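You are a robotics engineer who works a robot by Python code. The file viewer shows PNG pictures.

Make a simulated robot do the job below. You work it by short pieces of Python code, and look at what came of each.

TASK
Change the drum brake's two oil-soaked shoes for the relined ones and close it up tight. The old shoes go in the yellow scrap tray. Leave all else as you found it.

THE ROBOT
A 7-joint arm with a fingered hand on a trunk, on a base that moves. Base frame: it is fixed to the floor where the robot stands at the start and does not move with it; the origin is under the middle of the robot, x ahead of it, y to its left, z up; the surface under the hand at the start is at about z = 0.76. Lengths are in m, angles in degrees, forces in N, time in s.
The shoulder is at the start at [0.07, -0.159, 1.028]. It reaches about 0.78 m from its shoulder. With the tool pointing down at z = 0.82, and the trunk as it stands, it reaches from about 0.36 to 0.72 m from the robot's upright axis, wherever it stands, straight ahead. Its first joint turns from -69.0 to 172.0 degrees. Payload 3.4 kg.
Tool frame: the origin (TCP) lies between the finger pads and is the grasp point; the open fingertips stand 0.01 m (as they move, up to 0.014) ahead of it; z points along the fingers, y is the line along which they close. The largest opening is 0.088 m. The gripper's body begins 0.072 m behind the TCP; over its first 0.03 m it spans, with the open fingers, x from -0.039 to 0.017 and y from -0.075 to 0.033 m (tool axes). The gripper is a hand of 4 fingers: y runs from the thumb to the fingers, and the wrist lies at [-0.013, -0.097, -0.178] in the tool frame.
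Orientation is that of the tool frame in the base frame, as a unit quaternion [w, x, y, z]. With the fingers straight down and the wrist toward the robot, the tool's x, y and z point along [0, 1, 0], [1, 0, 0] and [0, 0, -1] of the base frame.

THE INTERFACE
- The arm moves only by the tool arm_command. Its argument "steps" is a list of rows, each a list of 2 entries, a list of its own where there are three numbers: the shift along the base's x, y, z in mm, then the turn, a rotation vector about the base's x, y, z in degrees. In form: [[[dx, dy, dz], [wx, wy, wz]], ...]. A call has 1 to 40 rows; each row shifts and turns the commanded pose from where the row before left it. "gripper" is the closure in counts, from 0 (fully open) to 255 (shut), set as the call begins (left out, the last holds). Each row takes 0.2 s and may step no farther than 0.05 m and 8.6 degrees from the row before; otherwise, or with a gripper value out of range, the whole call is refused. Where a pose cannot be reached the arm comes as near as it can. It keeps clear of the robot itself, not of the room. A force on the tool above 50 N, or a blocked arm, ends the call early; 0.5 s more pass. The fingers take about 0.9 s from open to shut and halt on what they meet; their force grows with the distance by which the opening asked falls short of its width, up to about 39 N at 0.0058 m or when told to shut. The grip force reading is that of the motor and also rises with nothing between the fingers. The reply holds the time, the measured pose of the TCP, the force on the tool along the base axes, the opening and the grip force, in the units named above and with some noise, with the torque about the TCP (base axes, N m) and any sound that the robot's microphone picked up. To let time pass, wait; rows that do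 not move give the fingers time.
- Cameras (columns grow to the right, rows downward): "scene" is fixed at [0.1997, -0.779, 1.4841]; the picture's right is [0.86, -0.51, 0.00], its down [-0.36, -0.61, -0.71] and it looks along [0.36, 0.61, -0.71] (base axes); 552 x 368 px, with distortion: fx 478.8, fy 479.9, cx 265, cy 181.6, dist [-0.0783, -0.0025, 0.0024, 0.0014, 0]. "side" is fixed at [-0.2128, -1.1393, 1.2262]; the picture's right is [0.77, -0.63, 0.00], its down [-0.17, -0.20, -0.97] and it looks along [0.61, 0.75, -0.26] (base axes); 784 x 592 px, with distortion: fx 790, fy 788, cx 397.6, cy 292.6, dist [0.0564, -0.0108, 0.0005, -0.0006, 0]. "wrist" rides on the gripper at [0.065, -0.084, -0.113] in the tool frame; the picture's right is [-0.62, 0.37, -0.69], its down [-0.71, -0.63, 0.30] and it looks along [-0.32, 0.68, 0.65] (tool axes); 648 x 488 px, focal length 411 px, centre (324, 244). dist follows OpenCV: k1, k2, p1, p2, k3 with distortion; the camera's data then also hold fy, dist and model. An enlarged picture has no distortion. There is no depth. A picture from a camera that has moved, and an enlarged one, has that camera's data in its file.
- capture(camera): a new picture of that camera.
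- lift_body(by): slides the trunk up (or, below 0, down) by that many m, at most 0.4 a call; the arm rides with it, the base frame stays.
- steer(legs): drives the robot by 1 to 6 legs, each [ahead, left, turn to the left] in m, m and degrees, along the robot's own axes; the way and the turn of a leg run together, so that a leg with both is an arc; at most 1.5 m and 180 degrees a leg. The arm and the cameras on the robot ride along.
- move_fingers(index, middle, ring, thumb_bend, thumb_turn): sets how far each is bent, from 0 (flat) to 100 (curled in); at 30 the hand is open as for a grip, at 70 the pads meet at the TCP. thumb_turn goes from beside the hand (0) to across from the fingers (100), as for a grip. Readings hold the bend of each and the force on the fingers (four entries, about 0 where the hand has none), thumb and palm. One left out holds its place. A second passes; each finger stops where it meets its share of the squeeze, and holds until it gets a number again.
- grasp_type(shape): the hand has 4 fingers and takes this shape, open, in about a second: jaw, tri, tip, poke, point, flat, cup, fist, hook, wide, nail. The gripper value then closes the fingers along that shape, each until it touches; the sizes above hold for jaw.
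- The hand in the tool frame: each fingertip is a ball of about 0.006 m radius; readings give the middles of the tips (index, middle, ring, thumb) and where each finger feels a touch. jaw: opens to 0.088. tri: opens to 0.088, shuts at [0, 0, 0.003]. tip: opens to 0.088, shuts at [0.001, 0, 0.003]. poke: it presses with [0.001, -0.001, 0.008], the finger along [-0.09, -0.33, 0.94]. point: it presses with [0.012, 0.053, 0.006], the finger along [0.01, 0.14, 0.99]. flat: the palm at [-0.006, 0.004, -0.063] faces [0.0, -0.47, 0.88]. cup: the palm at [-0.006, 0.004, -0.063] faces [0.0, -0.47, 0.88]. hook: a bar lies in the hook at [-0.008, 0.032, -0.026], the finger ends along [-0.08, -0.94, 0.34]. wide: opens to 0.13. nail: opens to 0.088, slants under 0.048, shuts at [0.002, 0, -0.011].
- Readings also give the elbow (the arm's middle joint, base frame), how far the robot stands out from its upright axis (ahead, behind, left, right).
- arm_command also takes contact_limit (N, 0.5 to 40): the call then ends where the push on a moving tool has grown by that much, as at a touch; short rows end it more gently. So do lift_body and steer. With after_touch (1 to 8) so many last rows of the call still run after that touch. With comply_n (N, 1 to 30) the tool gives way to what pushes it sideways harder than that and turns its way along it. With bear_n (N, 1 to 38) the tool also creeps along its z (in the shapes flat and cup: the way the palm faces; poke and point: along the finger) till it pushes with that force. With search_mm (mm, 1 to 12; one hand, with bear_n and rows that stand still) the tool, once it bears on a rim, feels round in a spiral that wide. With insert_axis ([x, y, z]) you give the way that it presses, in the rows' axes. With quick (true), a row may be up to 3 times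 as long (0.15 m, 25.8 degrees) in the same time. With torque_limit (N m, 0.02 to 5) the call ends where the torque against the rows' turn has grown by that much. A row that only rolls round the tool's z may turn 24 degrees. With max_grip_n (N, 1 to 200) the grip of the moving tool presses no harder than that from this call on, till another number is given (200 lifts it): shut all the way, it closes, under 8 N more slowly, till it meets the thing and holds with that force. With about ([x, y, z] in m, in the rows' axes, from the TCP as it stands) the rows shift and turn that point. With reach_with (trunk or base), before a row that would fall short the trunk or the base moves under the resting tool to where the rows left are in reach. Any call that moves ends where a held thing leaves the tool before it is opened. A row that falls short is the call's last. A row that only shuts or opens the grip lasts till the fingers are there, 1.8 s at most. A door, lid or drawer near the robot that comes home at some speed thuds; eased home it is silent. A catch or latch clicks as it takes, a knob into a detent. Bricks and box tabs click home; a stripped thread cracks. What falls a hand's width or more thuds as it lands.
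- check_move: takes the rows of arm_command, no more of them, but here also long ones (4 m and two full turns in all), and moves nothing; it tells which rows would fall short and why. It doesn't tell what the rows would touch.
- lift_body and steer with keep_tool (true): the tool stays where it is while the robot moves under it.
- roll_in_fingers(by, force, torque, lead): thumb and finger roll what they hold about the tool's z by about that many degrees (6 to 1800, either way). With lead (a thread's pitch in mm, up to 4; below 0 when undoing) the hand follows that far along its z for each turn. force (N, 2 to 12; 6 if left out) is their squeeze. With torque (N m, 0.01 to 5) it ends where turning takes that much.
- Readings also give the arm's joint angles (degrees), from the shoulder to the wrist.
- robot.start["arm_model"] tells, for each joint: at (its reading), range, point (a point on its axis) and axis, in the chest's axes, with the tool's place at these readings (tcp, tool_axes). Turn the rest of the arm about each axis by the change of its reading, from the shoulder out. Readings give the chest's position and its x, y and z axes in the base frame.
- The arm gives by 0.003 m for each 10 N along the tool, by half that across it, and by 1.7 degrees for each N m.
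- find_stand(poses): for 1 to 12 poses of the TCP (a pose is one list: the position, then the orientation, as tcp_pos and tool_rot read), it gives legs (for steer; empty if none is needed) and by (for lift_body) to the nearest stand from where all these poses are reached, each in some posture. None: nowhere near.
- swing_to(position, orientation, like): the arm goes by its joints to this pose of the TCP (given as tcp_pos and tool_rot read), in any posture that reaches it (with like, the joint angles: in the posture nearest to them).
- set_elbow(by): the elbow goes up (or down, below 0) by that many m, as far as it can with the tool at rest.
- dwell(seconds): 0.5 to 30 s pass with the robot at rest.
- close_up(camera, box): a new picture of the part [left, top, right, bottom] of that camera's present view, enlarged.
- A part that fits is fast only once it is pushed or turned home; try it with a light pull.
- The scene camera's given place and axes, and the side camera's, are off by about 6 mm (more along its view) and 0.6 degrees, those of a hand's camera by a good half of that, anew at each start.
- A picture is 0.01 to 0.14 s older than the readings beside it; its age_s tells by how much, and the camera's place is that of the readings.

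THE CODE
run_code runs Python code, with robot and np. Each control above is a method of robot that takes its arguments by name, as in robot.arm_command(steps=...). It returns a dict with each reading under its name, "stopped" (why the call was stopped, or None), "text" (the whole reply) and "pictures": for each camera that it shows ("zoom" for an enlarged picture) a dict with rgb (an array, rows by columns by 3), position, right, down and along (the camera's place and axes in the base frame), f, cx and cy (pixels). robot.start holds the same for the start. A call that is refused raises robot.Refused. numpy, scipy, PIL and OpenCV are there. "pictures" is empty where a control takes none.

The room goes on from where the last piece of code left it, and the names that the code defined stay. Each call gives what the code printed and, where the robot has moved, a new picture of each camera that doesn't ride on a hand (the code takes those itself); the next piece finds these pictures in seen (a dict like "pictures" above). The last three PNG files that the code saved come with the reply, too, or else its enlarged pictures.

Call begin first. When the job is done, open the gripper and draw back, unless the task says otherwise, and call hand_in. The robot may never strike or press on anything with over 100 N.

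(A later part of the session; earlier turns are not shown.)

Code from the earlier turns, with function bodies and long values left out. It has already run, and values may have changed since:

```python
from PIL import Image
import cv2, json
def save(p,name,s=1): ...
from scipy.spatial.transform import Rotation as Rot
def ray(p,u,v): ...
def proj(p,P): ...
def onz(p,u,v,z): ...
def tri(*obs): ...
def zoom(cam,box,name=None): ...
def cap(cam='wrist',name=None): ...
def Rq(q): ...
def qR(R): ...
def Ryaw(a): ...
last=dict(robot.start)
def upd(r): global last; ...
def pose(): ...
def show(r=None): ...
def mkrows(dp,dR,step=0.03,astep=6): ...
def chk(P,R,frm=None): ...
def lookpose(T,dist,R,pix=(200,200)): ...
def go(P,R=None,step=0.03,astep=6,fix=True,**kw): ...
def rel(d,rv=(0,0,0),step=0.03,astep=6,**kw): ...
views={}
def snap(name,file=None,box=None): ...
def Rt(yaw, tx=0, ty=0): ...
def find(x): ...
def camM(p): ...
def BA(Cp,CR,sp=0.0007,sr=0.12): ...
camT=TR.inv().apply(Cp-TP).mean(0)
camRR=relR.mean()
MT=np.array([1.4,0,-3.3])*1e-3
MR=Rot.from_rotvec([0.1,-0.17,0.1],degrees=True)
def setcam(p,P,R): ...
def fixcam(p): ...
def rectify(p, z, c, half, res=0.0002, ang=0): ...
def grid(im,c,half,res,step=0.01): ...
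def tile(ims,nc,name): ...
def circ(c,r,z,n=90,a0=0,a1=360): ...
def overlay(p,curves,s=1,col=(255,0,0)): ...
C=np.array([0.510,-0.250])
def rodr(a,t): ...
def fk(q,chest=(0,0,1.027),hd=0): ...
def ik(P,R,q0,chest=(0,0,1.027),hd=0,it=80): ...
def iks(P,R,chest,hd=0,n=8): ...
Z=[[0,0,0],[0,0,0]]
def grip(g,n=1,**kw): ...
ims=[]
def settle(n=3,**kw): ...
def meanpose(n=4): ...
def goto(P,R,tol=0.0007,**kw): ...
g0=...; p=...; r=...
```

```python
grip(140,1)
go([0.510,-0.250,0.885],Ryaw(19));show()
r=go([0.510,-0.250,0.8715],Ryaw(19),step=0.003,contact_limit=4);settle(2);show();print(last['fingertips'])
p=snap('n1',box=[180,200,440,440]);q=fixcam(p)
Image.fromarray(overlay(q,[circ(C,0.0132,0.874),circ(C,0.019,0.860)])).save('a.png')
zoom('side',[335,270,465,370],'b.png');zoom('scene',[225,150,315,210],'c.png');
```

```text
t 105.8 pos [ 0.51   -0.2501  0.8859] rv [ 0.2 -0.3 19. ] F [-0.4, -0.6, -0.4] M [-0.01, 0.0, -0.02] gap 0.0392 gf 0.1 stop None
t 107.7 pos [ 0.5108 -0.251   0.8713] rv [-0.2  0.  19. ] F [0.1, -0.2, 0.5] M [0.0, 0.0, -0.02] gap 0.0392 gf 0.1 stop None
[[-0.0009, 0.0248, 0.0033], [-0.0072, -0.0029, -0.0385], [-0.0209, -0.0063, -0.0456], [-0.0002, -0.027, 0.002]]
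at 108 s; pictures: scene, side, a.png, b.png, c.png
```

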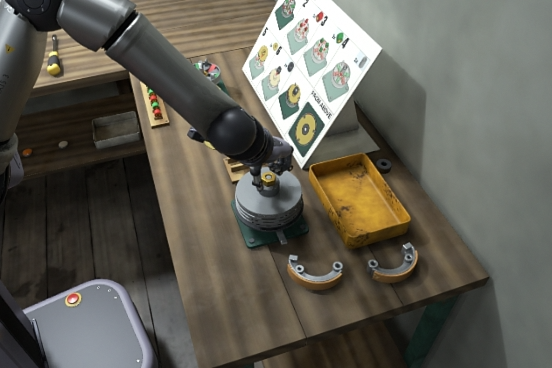

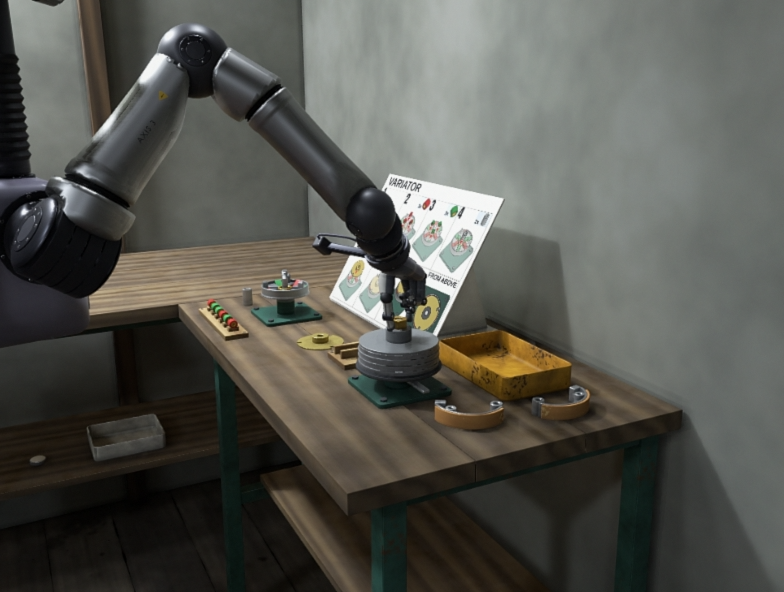

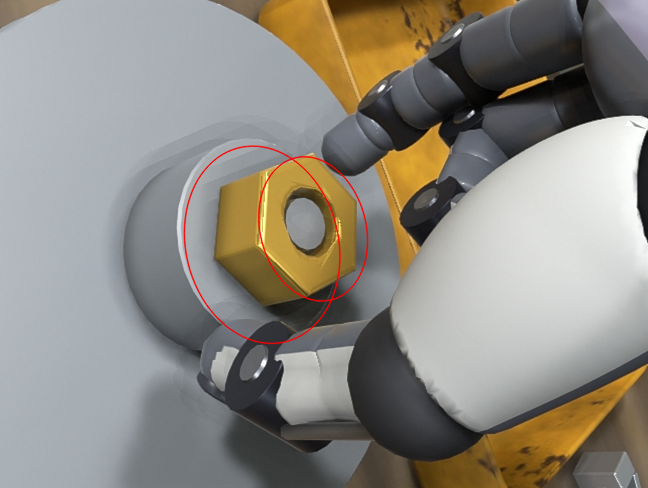

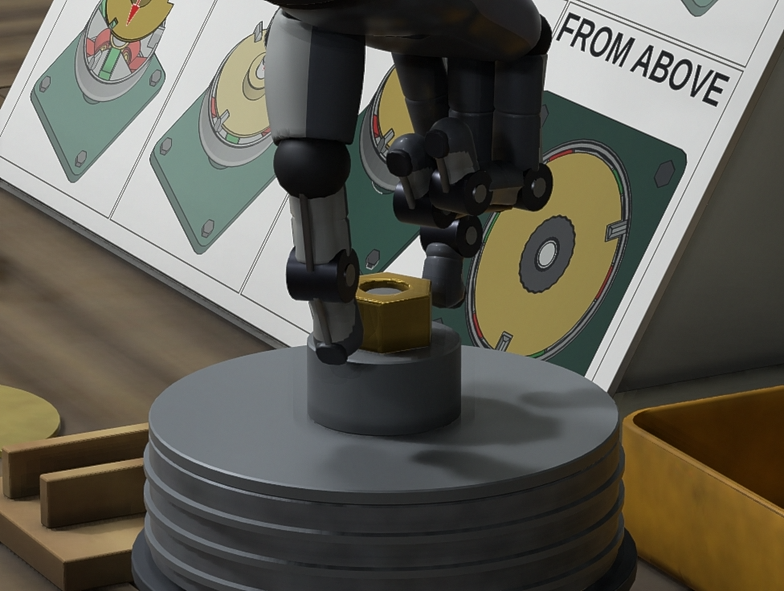

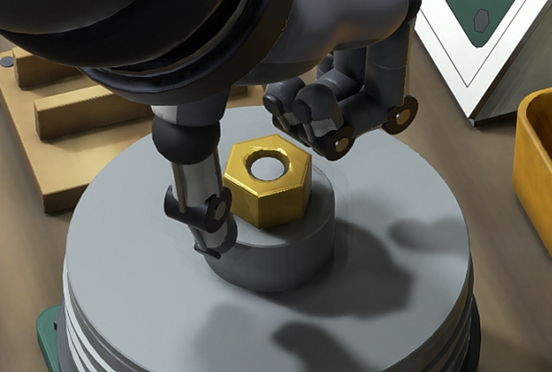

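```python
def toolcam(p):
    q=setcam(p,camT+camRR.apply(MT),camRR*MR);q['cx']=p['cx']-.5;q['cy']=p['cy']-.5;return q
tq=toolcam(p)
print(onz(tq,308,222,-0.0027))
r=grip(255,2,max_grip_n=8);r=settle(4);print(r['text'])
snap('n2','a.png',box=[180,200,440,440]);
```

```text
[ 0.0041 -0.0009 -0.0027]
time_s: 110.3
tcp_pos: [0.5108, -0.2513, 0.8711]
tool_rot: [0.001, 0.581, 0.814, -0.001]
force: [0.5, 1.0, 0.8]
mean force: [1.07, 0.21, -0.3]
moment: [0.01, -0.03, -0.02]
finger_gap: 0.0189
grasp_force: 8.1
shape: tip
bend: [60.0, 100.0, 100.0, 61.0, 100.0]
finger forces: [7.6, 0.1, 0.0, 0.1, 6.8, 0.1]
fingertips: [[-0.0002, 0.016, 0.0031], [-0.007, -0.0025, -0.0488], [-0.0211, -0.005, -0.0534], [-0.0002, -0.0161, 0.002]]
touch: [[-0.0001, 0.0119, 0.0038], -, -, [0.0003, -0.0116, 0.0014]]
joint angles: [146.0, -2.1, -26.9, 109.2, -97.4, 37.1, 74.7]
elbow: [0.2517, -0.1609, 1.2478]
joints allow a turn about the tool's z of: [40.0, -190.0]
trunk travel left (down, up): [-0.65, 0.19]
robot x, y, heading: [0.0004, -0.0007, -0.0]
stands out: [0.551, 0.225, 0.225, 0.336]
chest position: [0.0009, -0.0014, 1.0268]
chest axes: [[1.0, 0.0, -0.0009], [0.0, 1.0, 0.0011], [0.0009, -0.0011, 1.0]]
at 110 s; pictures: scene, side, a.png
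```

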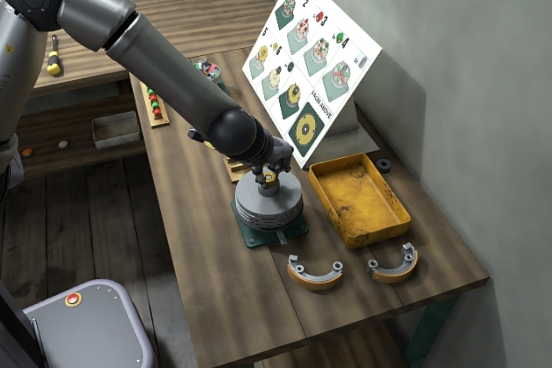

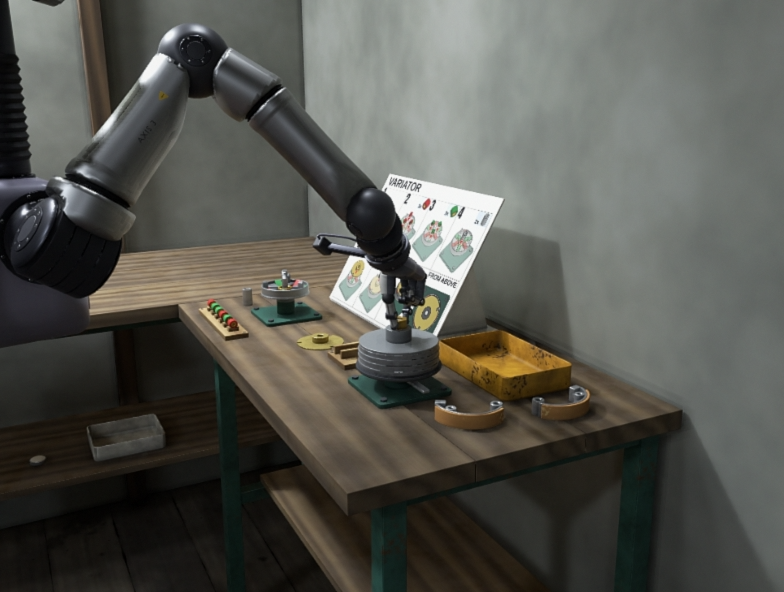

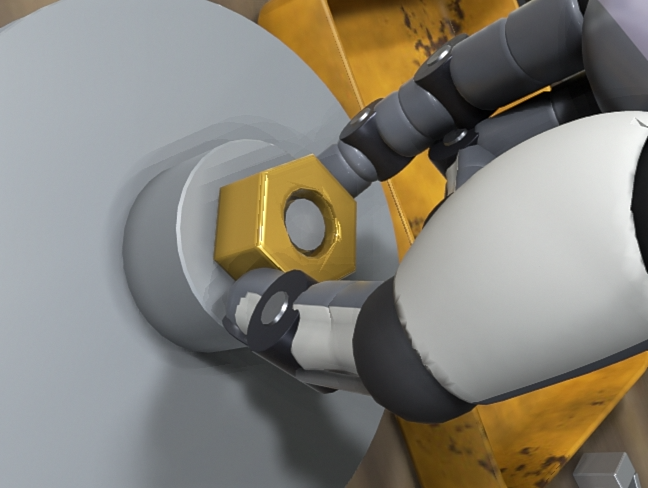

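```python
def hexa(c,r,z,a0):
    a=np.radians(a0+60*np.arange(7));return np.stack([c[0]+r*np.cos(a),c[1]+r*np.sin(a),np.full(7,z)],1)
def tipsov(im,tq,tips,s=1):
    for t in tips:
        t=np.array(t);uv=(proj(tq,t)[0]+.5)*s-.5;rad=s*0.006*tq['f']/((t-tq['position'])@tq['along'])
        cv2.circle(im,(int(uv[0]*16),int(uv[1]*16)),int(rad*16),(0,255,0),1,cv2.LINE_AA,4)
    return im
p=views['n1'];tq=toolcam(p)
im=overlay(tq,[hexa((0,0),0.0132,-0.0027,0),np.array([[0,0,-0.01],[0,0,0.01]])],2)
im=tipsov(im,tq,[[-0.0009, 0.0248, 0.0033],[-0.0002, -0.027, 0.002]],2)
Image.fromarray(im).save('a.png')
p=views['n1'];P,R=p['tcp'];print(R.inv().apply(p['position']-P),camT,(camRR.inv()*R.inv()*Rot.from_matrix(camM(p))).as_rotvec(degrees=True))
```

```text
[ 0.0638 -0.0847 -0.1117] [ 0.0649 -0.0844 -0.1116] [ 0.0495 -0.0325 -0.0491]
at 110 s; pictures: a.png
```

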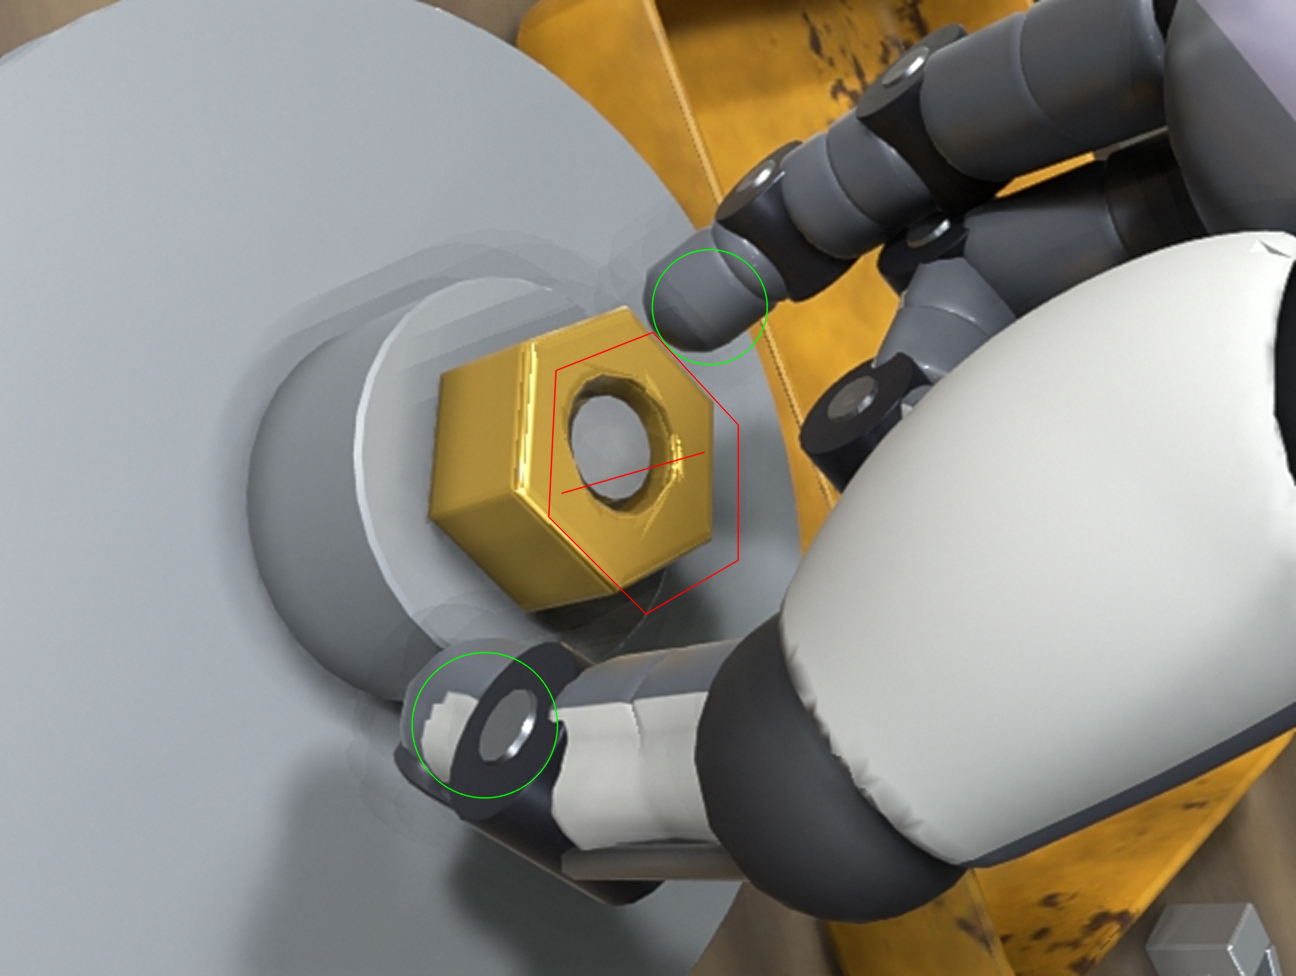

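```python
grip(150,1)
P,R=pose();rel(R.apply([0.0028,0,0]));settle(2);show()
p=snap('n3',box=[180,200,440,440]);tq=toolcam(p)
im=tipsov(overlay(tq,[hexa((0,0),0.0132,-0.002,0)]),tq,[last['fingertips'][0],last['fingertips'][3]])
r=upd(robot.roll_in_fingers(by=-30,force=12,torque=1.0));print(r['text'])
p=snap('n4',box=[180,200,440,440])
tile([im,p['rgb']],2,'a.png')
```

```text
t 112.9 pos [ 0.5104 -0.2495  0.8709] rv [-0.2  0.  19. ] F [0.3, -0.5, 0.0] M [0.04, -0.01, 0.02] gap 0.0367 gf 0.1 stop None
time_s: 120.6
tcp_pos: [0.5103, -0.2495, 0.8708]
tool_rot: [0.0, 0.581, 0.814, -0.002]
force: [0.6, -0.6, 0.8]
mean force: [-0.48, 0.09, 0.19]
moment: [-0.01, -0.03, -0.02]
finger_gap: 0.0281
grasp_force: 0.0
shape: tip
bend: [56.0, 96.0, 97.0, 58.0, 100.0]
finger forces: [0.0, 0.1, 0.0, 0.1, 0.0, 0.1]
fingertips: [[0.0004, 0.0201, 0.0027], [-0.0067, -0.0029, -0.0435], [-0.0209, -0.0049, -0.0492], [-0.0005, -0.02, 0.0016]]
joint angles: [146.2, -2.4, -26.6, 109.7, -97.1, 36.9, 74.5]
elbow: [0.2476, -0.1593, 1.2458]
trunk travel left (down, up): [-0.65, 0.19]
robot x, y, heading: [0.0004, -0.0007, -0.0]
stands out: [0.55, 0.225, 0.225, 0.333]
chest position: [0.0006, -0.0014, 1.0268]
chest axes: [[1.0, 0.0, -0.0006], [0.0, 1.0, 0.0011], [0.0006, -0.0011, 1.0]]
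fingers rolled: -29.0
strokes: 2
at 121 s; pictures: scene, side, a.png
```

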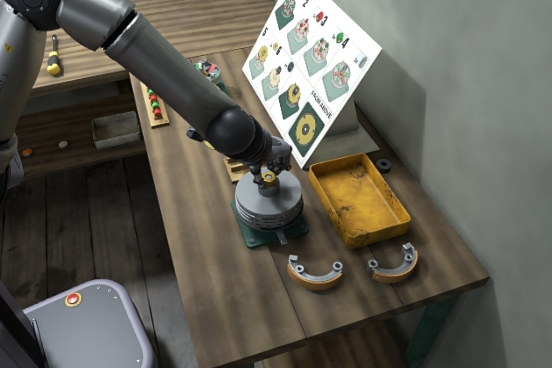

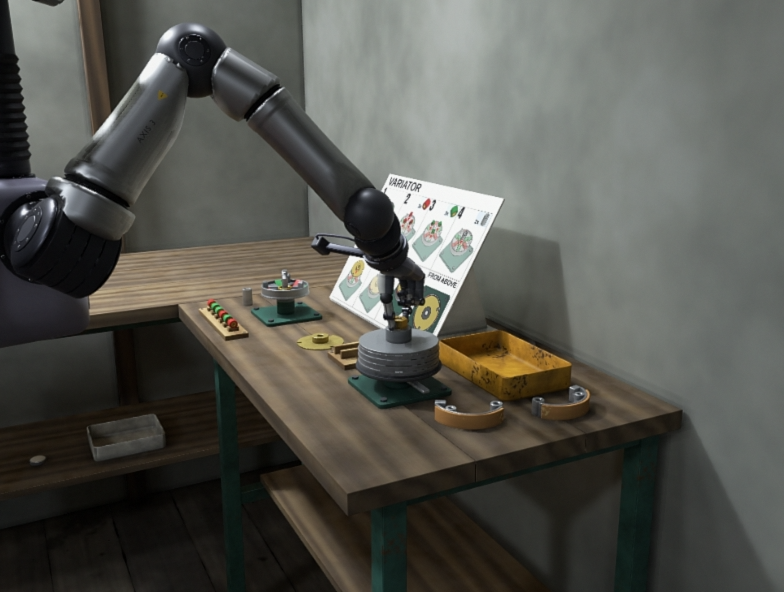

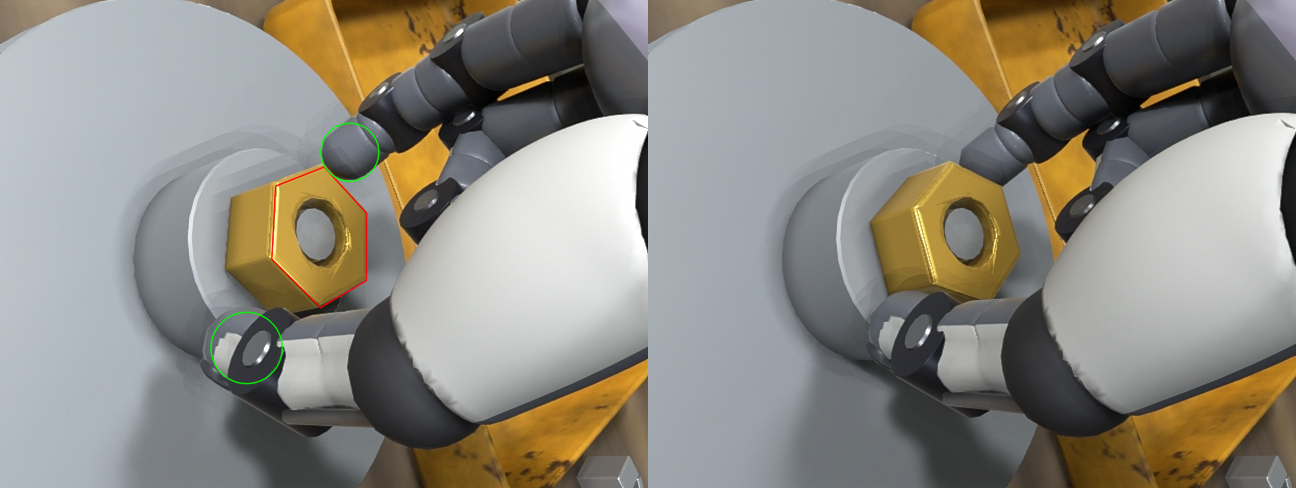

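```python
NB=[365,300,435,352]
a=zoom('side',NB)
r=upd(robot.roll_in_fingers(by=-360,force=10,lead=-2.0));print(r['text'])
b=zoom('side',NB);p=snap('n5',box=[180,200,440,440])
tile([a['rgb'],b['rgb'],p['rgb']],2,'a.png');print(a['f'])
```

```text
time_s: 162.9
tcp_pos: [0.5103, -0.2499, 0.873]
tool_rot: [0.001, 0.582, 0.813, -0.003]
force: [1.2, 0.5, 1.5]
mean force: [0.28, 0.59, -0.03]
moment: [0.0, 0.01, -0.01]
finger_gap: 0.0293
grasp_force: 0.0
shape: tip
bend: [54.0, 93.0, 95.0, 57.0, 100.0]
finger forces: [0.0, 0.0, 0.0, 0.0, 0.0, 0.0]
fingertips: [[0.0011, 0.0218, 0.0044], [-0.0073, -0.0034, -0.0401], [-0.0211, -0.0058, -0.0467], [-0.0003, -0.0217, 0.0029]]
joint angles: [153.9, 17.2, -13.3, 109.3, -130.0, 18.1, 94.0]
elbow: [0.2115, -0.2482, 1.2525]
trunk travel left (down, up): [-0.649, 0.191]
robot x, y, heading: [0.0004, -0.0007, -0.0]
stands out: [0.551, 0.225, 0.225, 0.342]
chest position: [0.0002, -0.0016, 1.0264]
chest axes: [[1.0, 0.0, -0.0005], [0.0, 1.0, 0.0013], [0.0005, -0.0013, 1.0]]
fingers rolled: -360.0
strokes: 4
8852.4
at 163 s; pictures: scene, side, a.png
```

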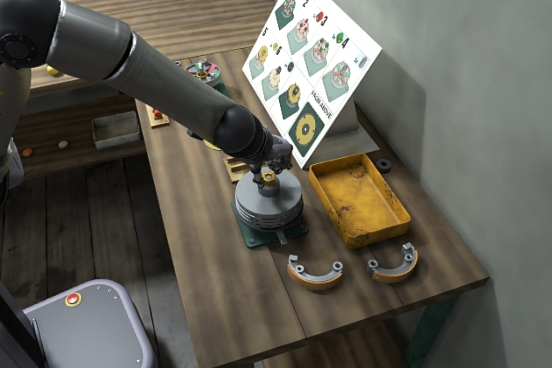

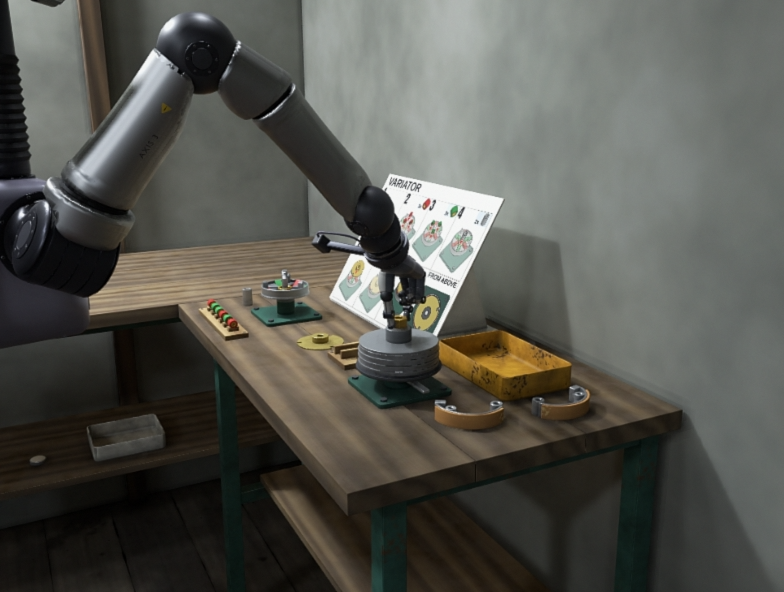

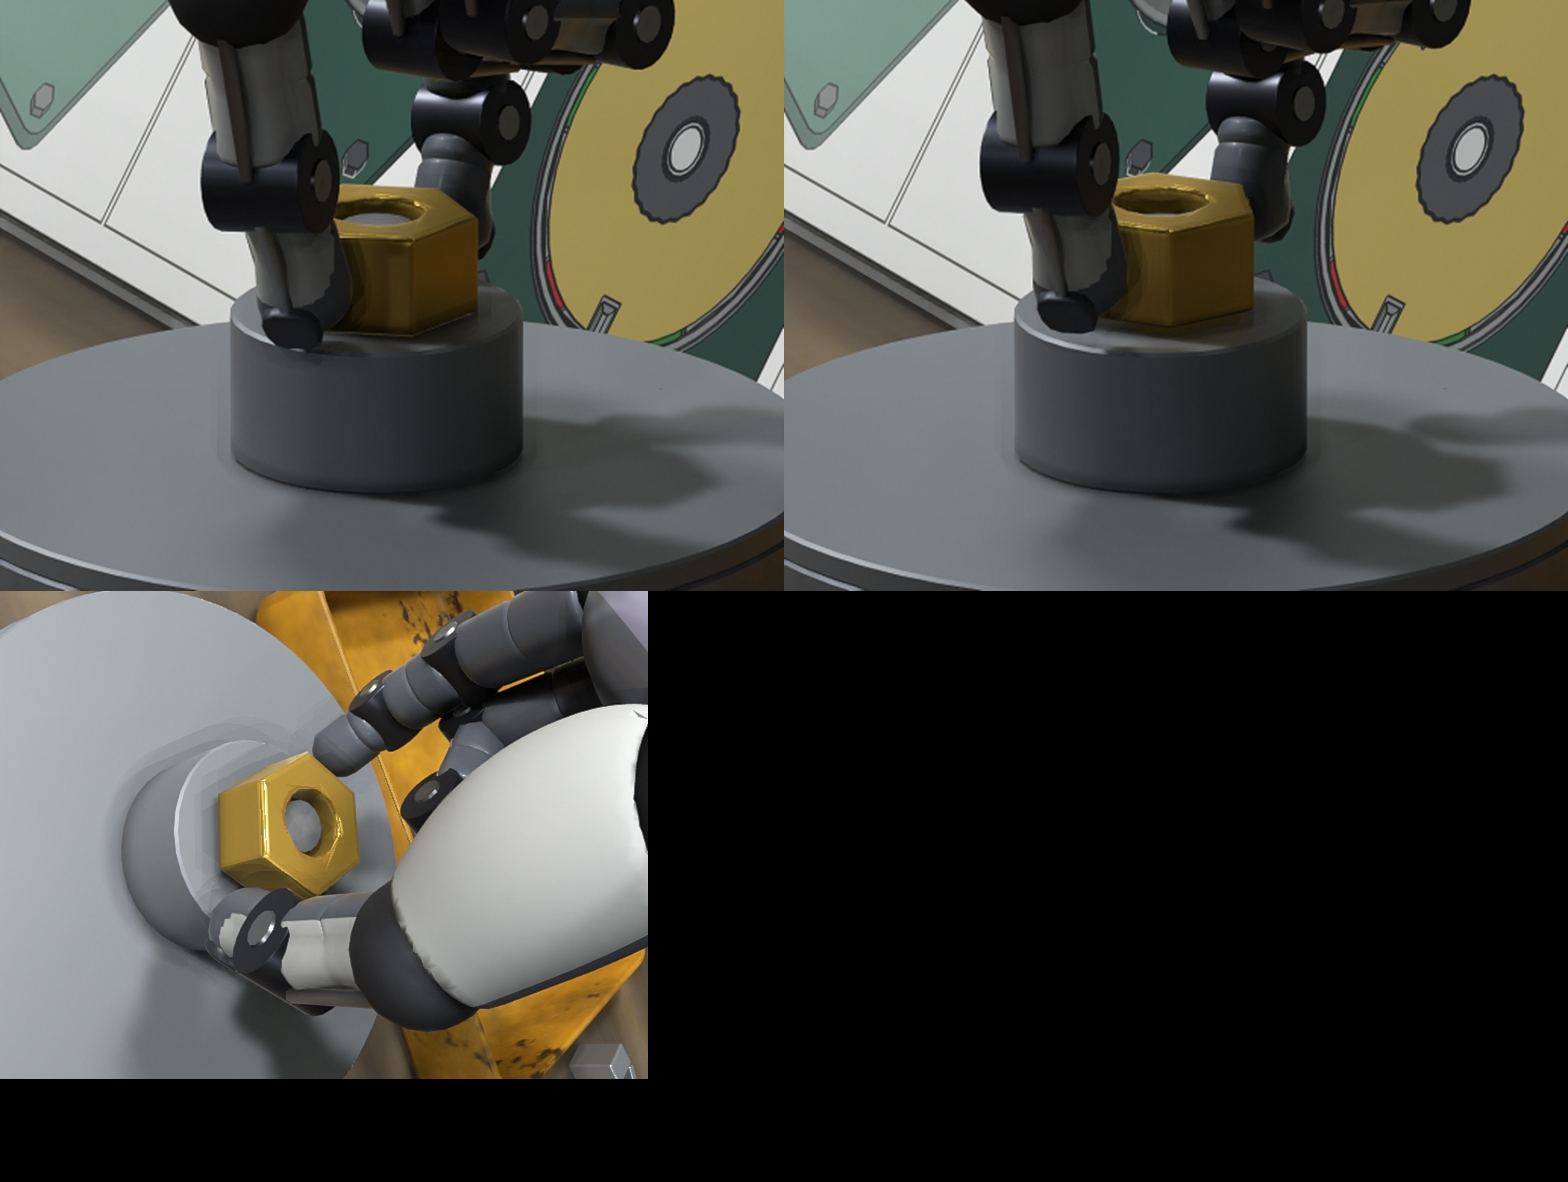

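```python
P,R=pose();rel(R.apply([0.0012,0,0.0003]));settle(2);show()
r=upd(robot.roll_in_fingers(by=-720,force=10,lead=-1.6));print(r['text'])
b=zoom('side',NB);p=snap('n5',box=[180,200,440,440])
tile([b['rgb'],overlay(toolcam(p),[hexa((0,0),0.0132,-0.002,0)])],2,'a.png')
```

```text
t 163.8 pos [ 0.5099 -0.2485  0.8724] rv [-0.5  0.2 18.7] F [0.6, 0.0, 0.1] M [0.01, -0.03, 0.01] gap 0.0293 gf 0.0 stop None
time_s: 240.8
tcp_pos: [0.5096, -0.2489, 0.8762]
tool_rot: [0.003, 0.581, 0.814, -0.003]
force: [-0.2, 0.7, 0.6]
mean force: [-0.12, -0.24, -0.05]
moment: [0.05, -0.01, 0.02]
finger_gap: 0.0241
grasp_force: 0.0
shape: tip
bend: [58.0, 94.0, 95.0, 60.0, 100.0]
finger forces: [0.1, 0.0, 0.0, 0.1, 0.0, 0.0]
fingertips: [[-0.0003, 0.019, 0.0041], [-0.0073, -0.0034, -0.0401], [-0.0211, -0.0058, -0.0467], [0.0001, -0.0201, 0.0031]]
joint angles: [154.8, 20.1, -11.5, 109.7, -138.4, 15.9, 100.4]
elbow: [0.2075, -0.2612, 1.2511]
trunk travel left (down, up): [-0.65, 0.19]
robot x, y, heading: [0.0004, -0.0007, -0.0]
stands out: [0.55, 0.225, 0.225, 0.343]
chest position: [0.0, -0.0005, 1.0276]
chest axes: [[1.0, 0.0, -0.0005], [0.0, 1.0, 0.0013], [0.0005, -0.0013, 1.0]]
fingers rolled: -720.0
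strokes: 6
at 241 s; pictures: scene, side, a.png
```

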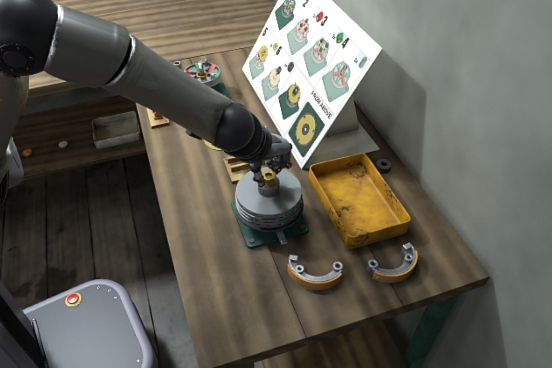

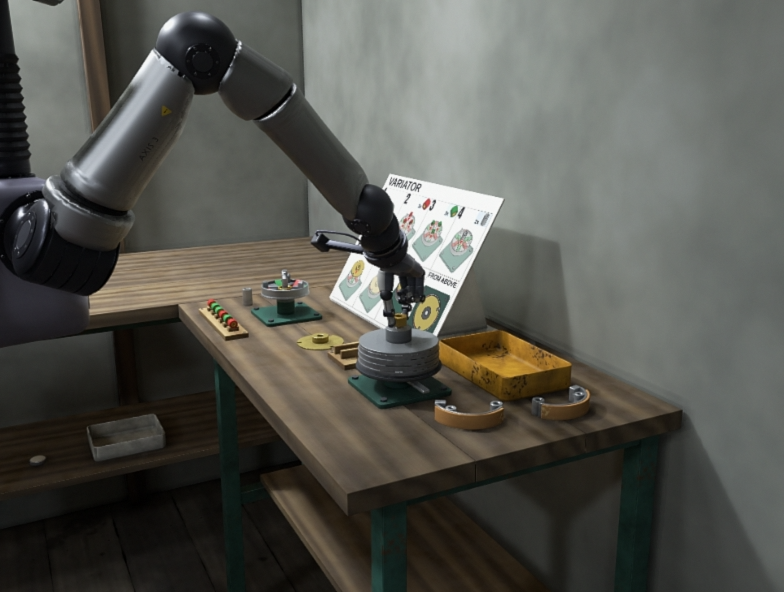

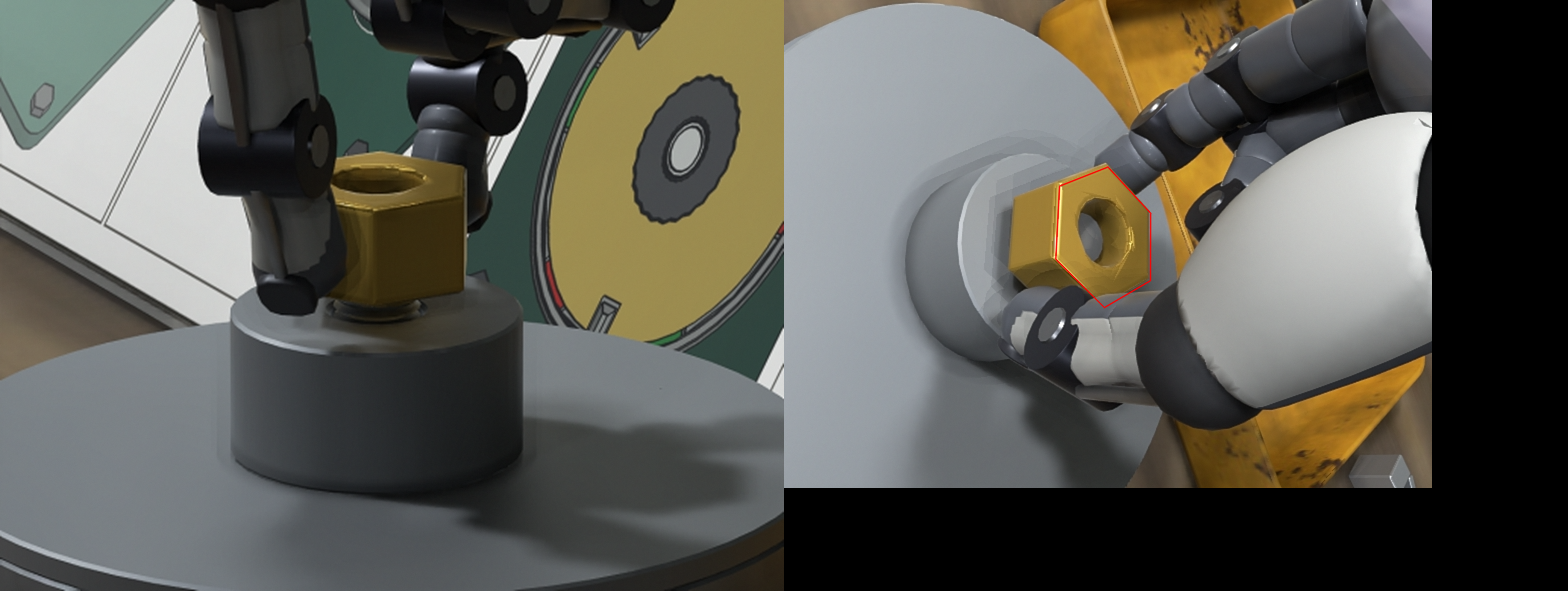

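```python
r=upd(robot.roll_in_fingers(by=-720,force=10,lead=-1.5));print(r['text'])
b=zoom('side',NB);p=snap('n5',box=[180,200,440,440])
tile([b['rgb'],overlay(toolcam(p),[hexa((0,0),0.0132,-0.002,0)])],2,'a.png')
```

```text
time_s: 283.9
tcp_pos: [0.51, -0.2484, 0.8817]
tool_rot: [0.003, 0.761, -0.649, 0.009]
force: [-0.6, -0.7, -0.8]
moment: [0.01, 0.0, 0.01]
finger_gap: 0.0161
grasp_force: 10.1
shape: tip
bend: [61.0, 100.0, 100.0, 61.0, 100.0]
finger forces: [9.6, 0.0, 0.1, 0.0, 9.6, 0.1]
fingertips: [[-0.0004, 0.0137, 0.0043], [-0.0072, -0.0021, -0.0492], [-0.0226, -0.004, -0.0556], [0.0005, -0.0165, 0.0022]]
touch: [[-0.0002, 0.0113, 0.0032], -, -, [-0.0007, -0.0122, 0.003]]
joint angles: [115.9, -10.3, -35.9, 54.0, -161.0, 103.7, -30.4]
elbow: [0.3302, -0.1247, 1.1266]
trunk travel left (down, up): [-0.649, 0.191]
robot x, y, heading: [0.0004, -0.0007, -0.0]
stands out: [0.659, 0.225, 0.225, 0.314]
chest position: [0.0019, -0.0007, 1.0278]
chest axes: [[1.0, 0.0, -0.0011], [0.0, 1.0, 0.0009], [0.0011, -0.0009, 1.0]]
fingers rolled: -530.0
strokes: 4
stopped: it has come off its thread and is still held
at 284 s; pictures: scene, side, a.png
```

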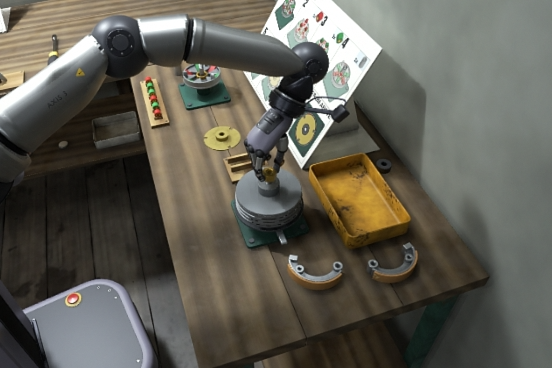

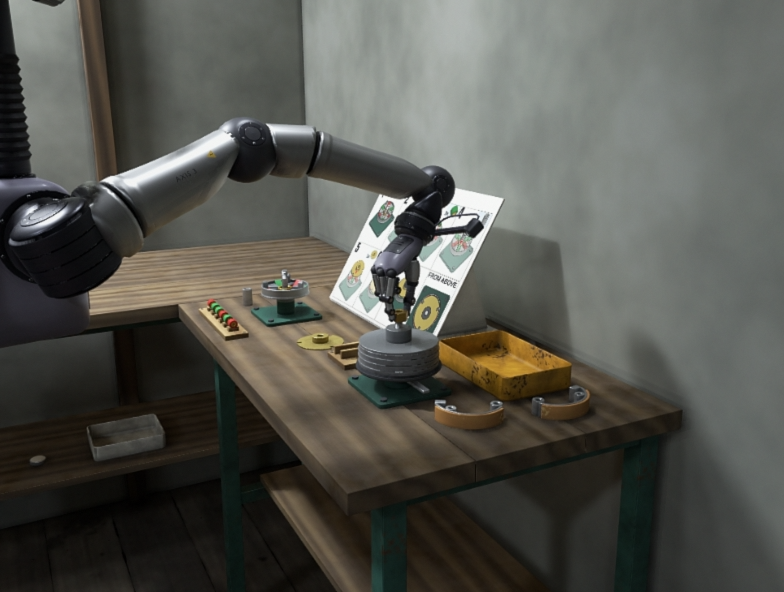

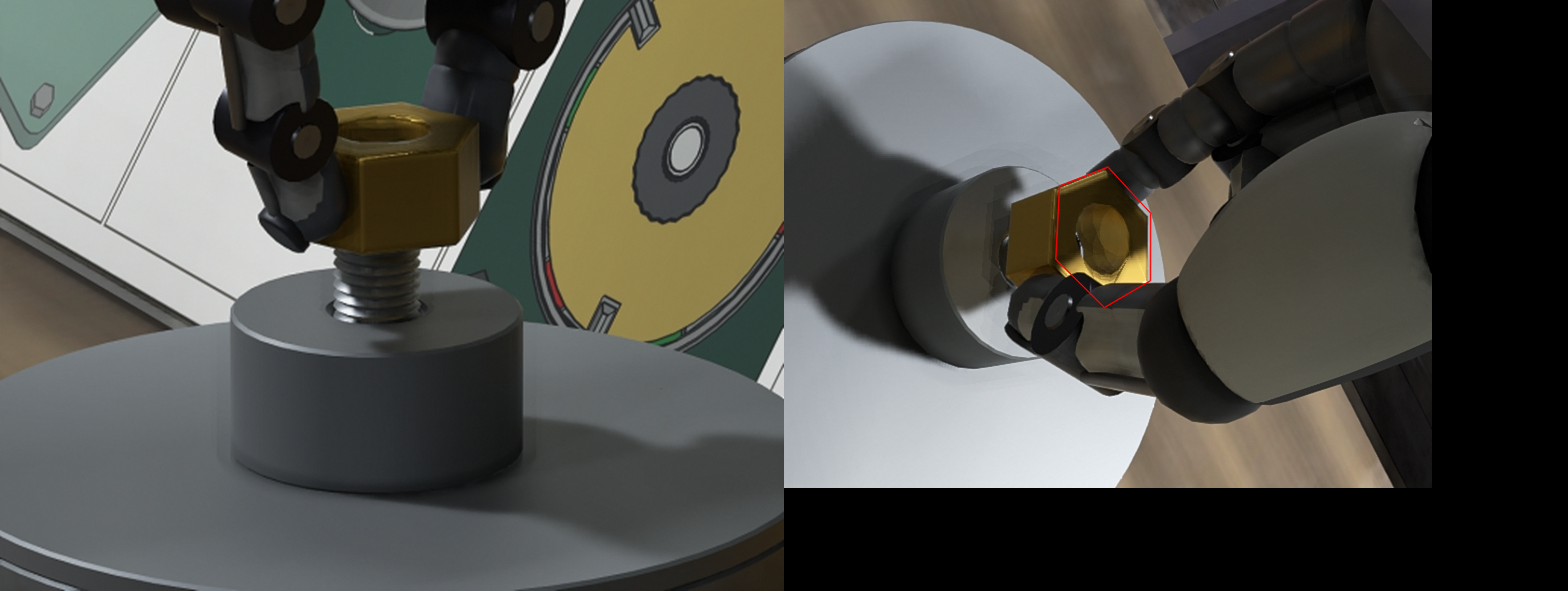

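```python
print(robot.check_move(steps=[[[0,0,20],[0,0,0]],[[0,0,10],[0,0,-160]]])['text'])
rel([0,0,0.016],step=0.003);show()
b=zoom('side',NB,'a.png')
```

```text
every row is in reach
fingertips at the last pose, as now bent (base frame): [[0.522, -0.241, 0.908], [0.512, -0.256, 0.961], [0.518, -0.27, 0.967], [0.495, -0.256, 0.909]]
t 285.5 pos [ 0.51   -0.2488  0.897 ] rv [   0.7   -1.5 -170.9] F [-0.2, 0.1, -0.3] M [-0.01, 0.02, -0.02] gap 0.018 gf 8.4 stop None
at 285 s; pictures: scene, side, a.png
```

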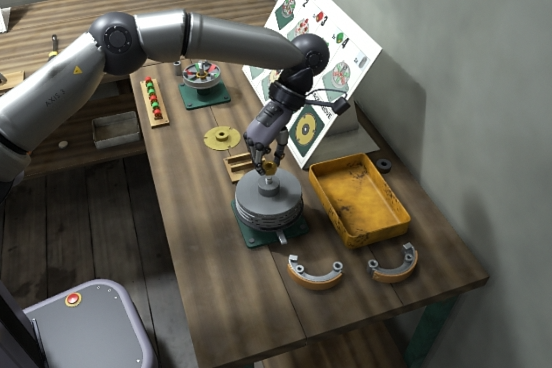

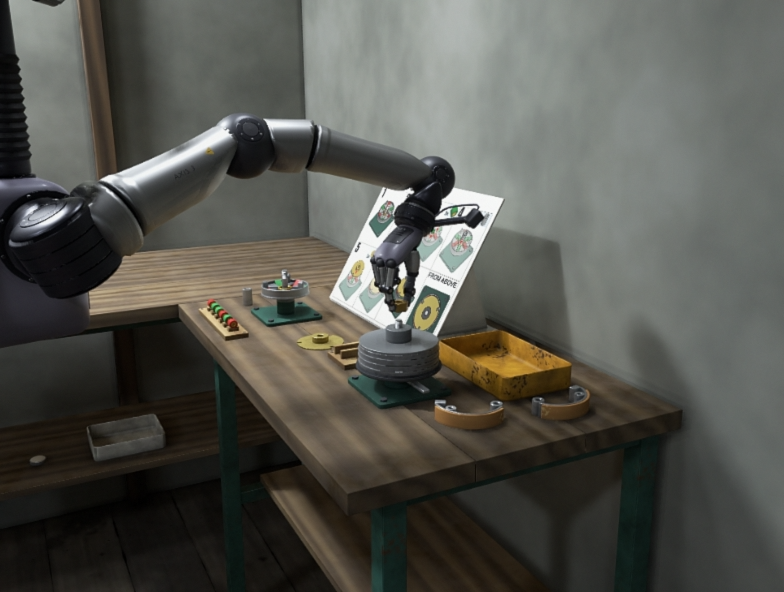

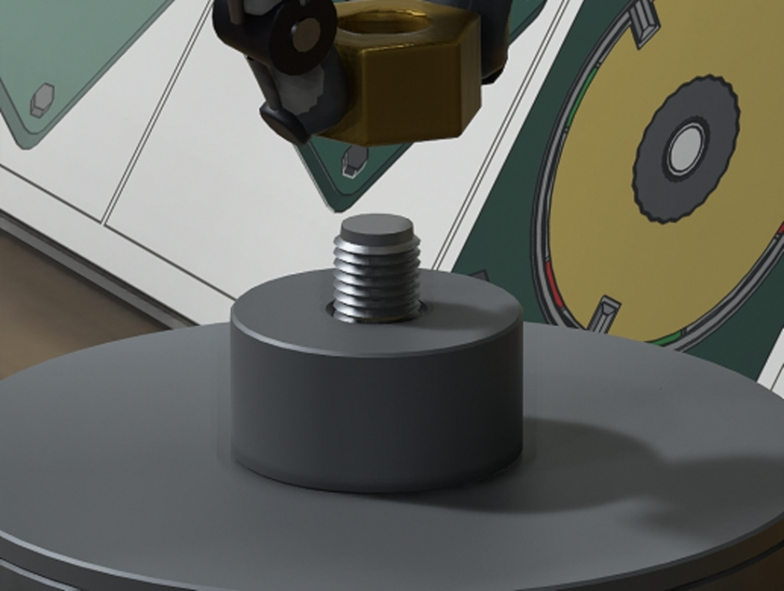

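```python
rel([0,0,0.01],[0,0,-65],astep=5);rel([0,0,0.0],[0,0,-64],astep=5);show();print(last['joint angles'])
print(chk([0.43,-0.13,0.90],Ryaw(60)))
print(chk([0.43,-0.13,0.775],Ryaw(60)))
```

```text
t 291.7 pos [ 0.5109 -0.2488  0.9102] rv [ 0.7  0.8 60.1] F [-0.3, -0.7, -0.4] M [-0.02, 0.0, 0.0] gap 0.0172 gf 8.1 stop None
[132.5, -7.9, -44.4, 89.3, -105.2, 80.4, 58.3]
every row is in reach
fingertips at the last pose, as now bent (base frame): [[0.435, -0.117, 0.895], [0.434, -0.134, 0.948], [0.446, -0.144, 0.954], [0.419, -0.144, 0.897]]
every row is in reach
fingertips at the last pose, as now bent (base frame): [[0.435, -0.117, 0.77], [0.434, -0.134, 0.823], [0.446, -0.144, 0.829], [0.419, -0.144, 0.772]]
at 292 s; pictures: scene, side
```

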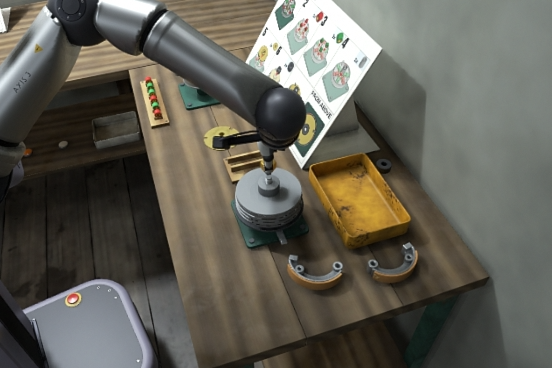

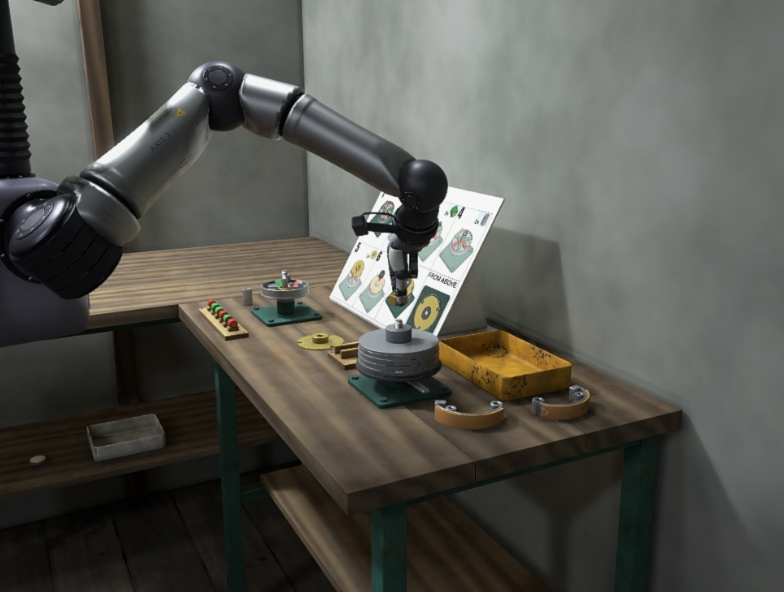

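```python
go([0.425,-0.11,0.905],Ryaw(60));go([0.425,-0.11,0.785],Ryaw(60),step=0.02);show()
p=snap('n6',box=[180,200,440,440])
r=rel([0,0,-0.024],step=0.0015,contact_limit=2);settle(3);show();print(last['mean force'],last['fingertips'],last['finger forces'])
p2=snap('n7',box=[180,200,440,440])
tile([overlay(toolcam(q),[hexa((0,0),0.0132,-0.002,0)]) for q in (p,p2)],2,'a.png')
```

```text
t 295.1 pos [ 0.4257 -0.1085  0.785 ] rv [ 0.  -0.2 60.1] F [-0.3, -0.9, -0.2] M [-0.01, 0.0, -0.02] gap 0.0172 gf 8.1 stop None
STOP stopped in row 12: the force on the tool changed by as much as was asked; the commanded pose now lies on the row's line, as far along as the tool got
t 298.6 pos [ 0.4236 -0.1064  0.7718] rv [ 0.1 -0.1 60. ] F [-0.2, -0.3, 0.9] M [0.0, 0.01, 0.02] gap 0.0178 gf 8.0 stop None
[-0.01, 0.16, 0.07] [[0.001, 0.0138, 0.0044], [-0.0072, -0.0021, -0.0492], [-0.0226, -0.004, -0.0556], [0.0015, -0.0183, 0.0018]] [7.4, 0.0, 0.0, 0.1, 7.3, 0.1]
at 299 s; pictures: scene, side, a.png
```

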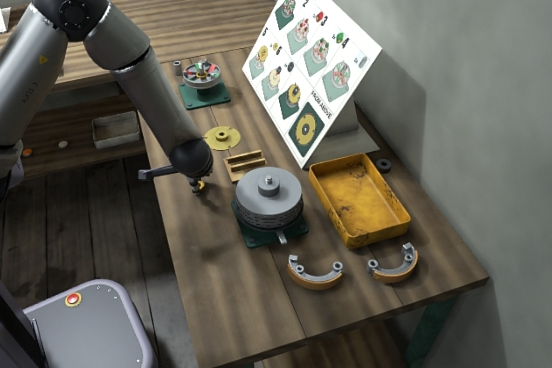

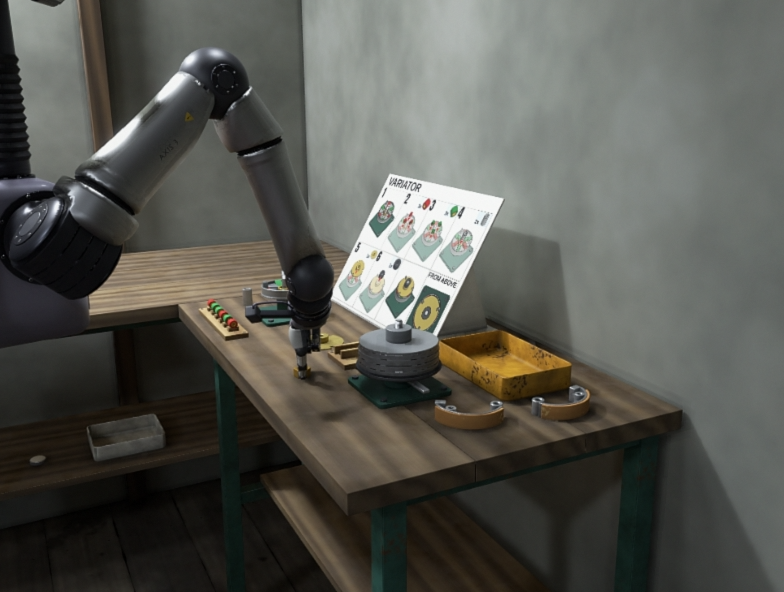

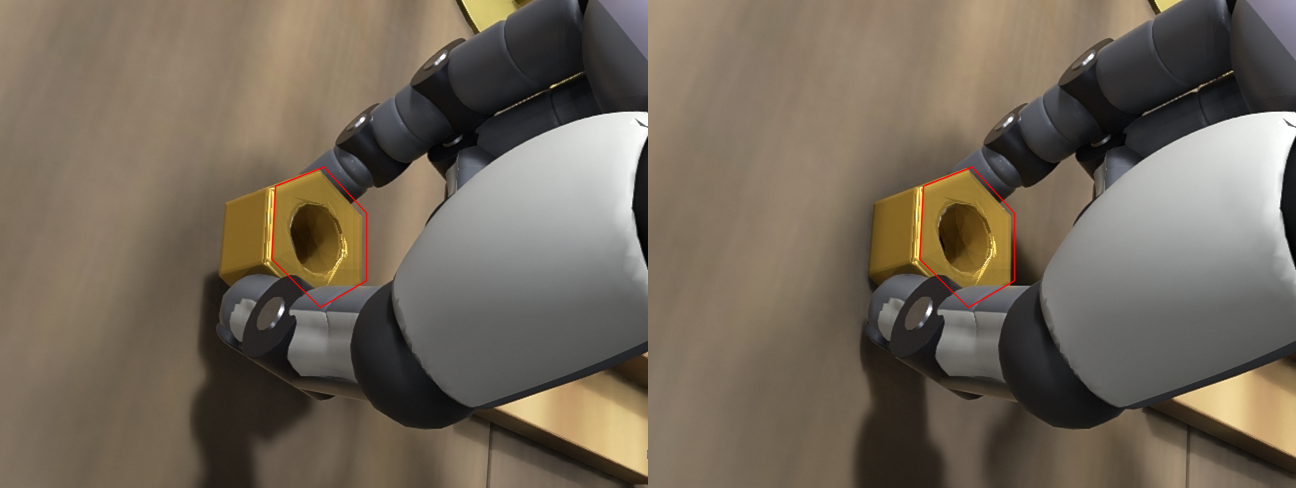

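```python
grip(150,2);rel([0,0,0.03],step=0.01);NUT=snap('nutdown',box=[120,180,440,440]);print(onz(fixcam(NUT),0,0,0.7735))
save(NUT,'b.png')
go([0.43,-0.13,0.91],Ryaw(60));upd(robot.grasp_type(shape='tri'));grip(60,1,max_grip_n=200)
go([0.510,-0.2485,0.905],Ryaw(40));show()
go([0.510,-0.2485,0.8535],Ryaw(40),step=0.004,contact_limit=4);settle(2);show();print(last['fingertips'],last['joint angles'])
p=snap('d1',box=[150,160,480,460]);tq=toolcam(p)
im=tipsov(overlay(tq,[circ((0,0),0.019,-0.0065),circ((0,0),0.0047,-0.019)]),tq,last['fingertips'])
b=zoom('side',[335,270,465,370])
tile([im,b['rgb']],2,'a.png')
```

```text
[ 0.3518 -0.0665  0.7735]
t 306.2 pos [ 0.5093 -0.2477  0.9047] rv [ 0.2  0.2 39.9] F [0.4, -0.1, -0.3] M [0.0, -0.02, 0.0] gap 0.0663 gf 0.0 stop None
t 309.7 pos [ 0.5101 -0.2488  0.8532] rv [ 0.2  0.  40. ] F [-0.1, 0.6, -1.0] M [0.0, -0.02, 0.0] gap 0.0663 gf 0.0 stop None
[[0.007, 0.0394, 0.0024], [-0.0079, 0.0396, 0.0031], [-0.0219, -0.0062, -0.047], [0.0002, -0.0405, 0.0021]] [140.6, 3.0, -27.5, 101.4, -106.8, 49.4, 63.7]
at 310 s; pictures: scene, side, b.png, a.png
```

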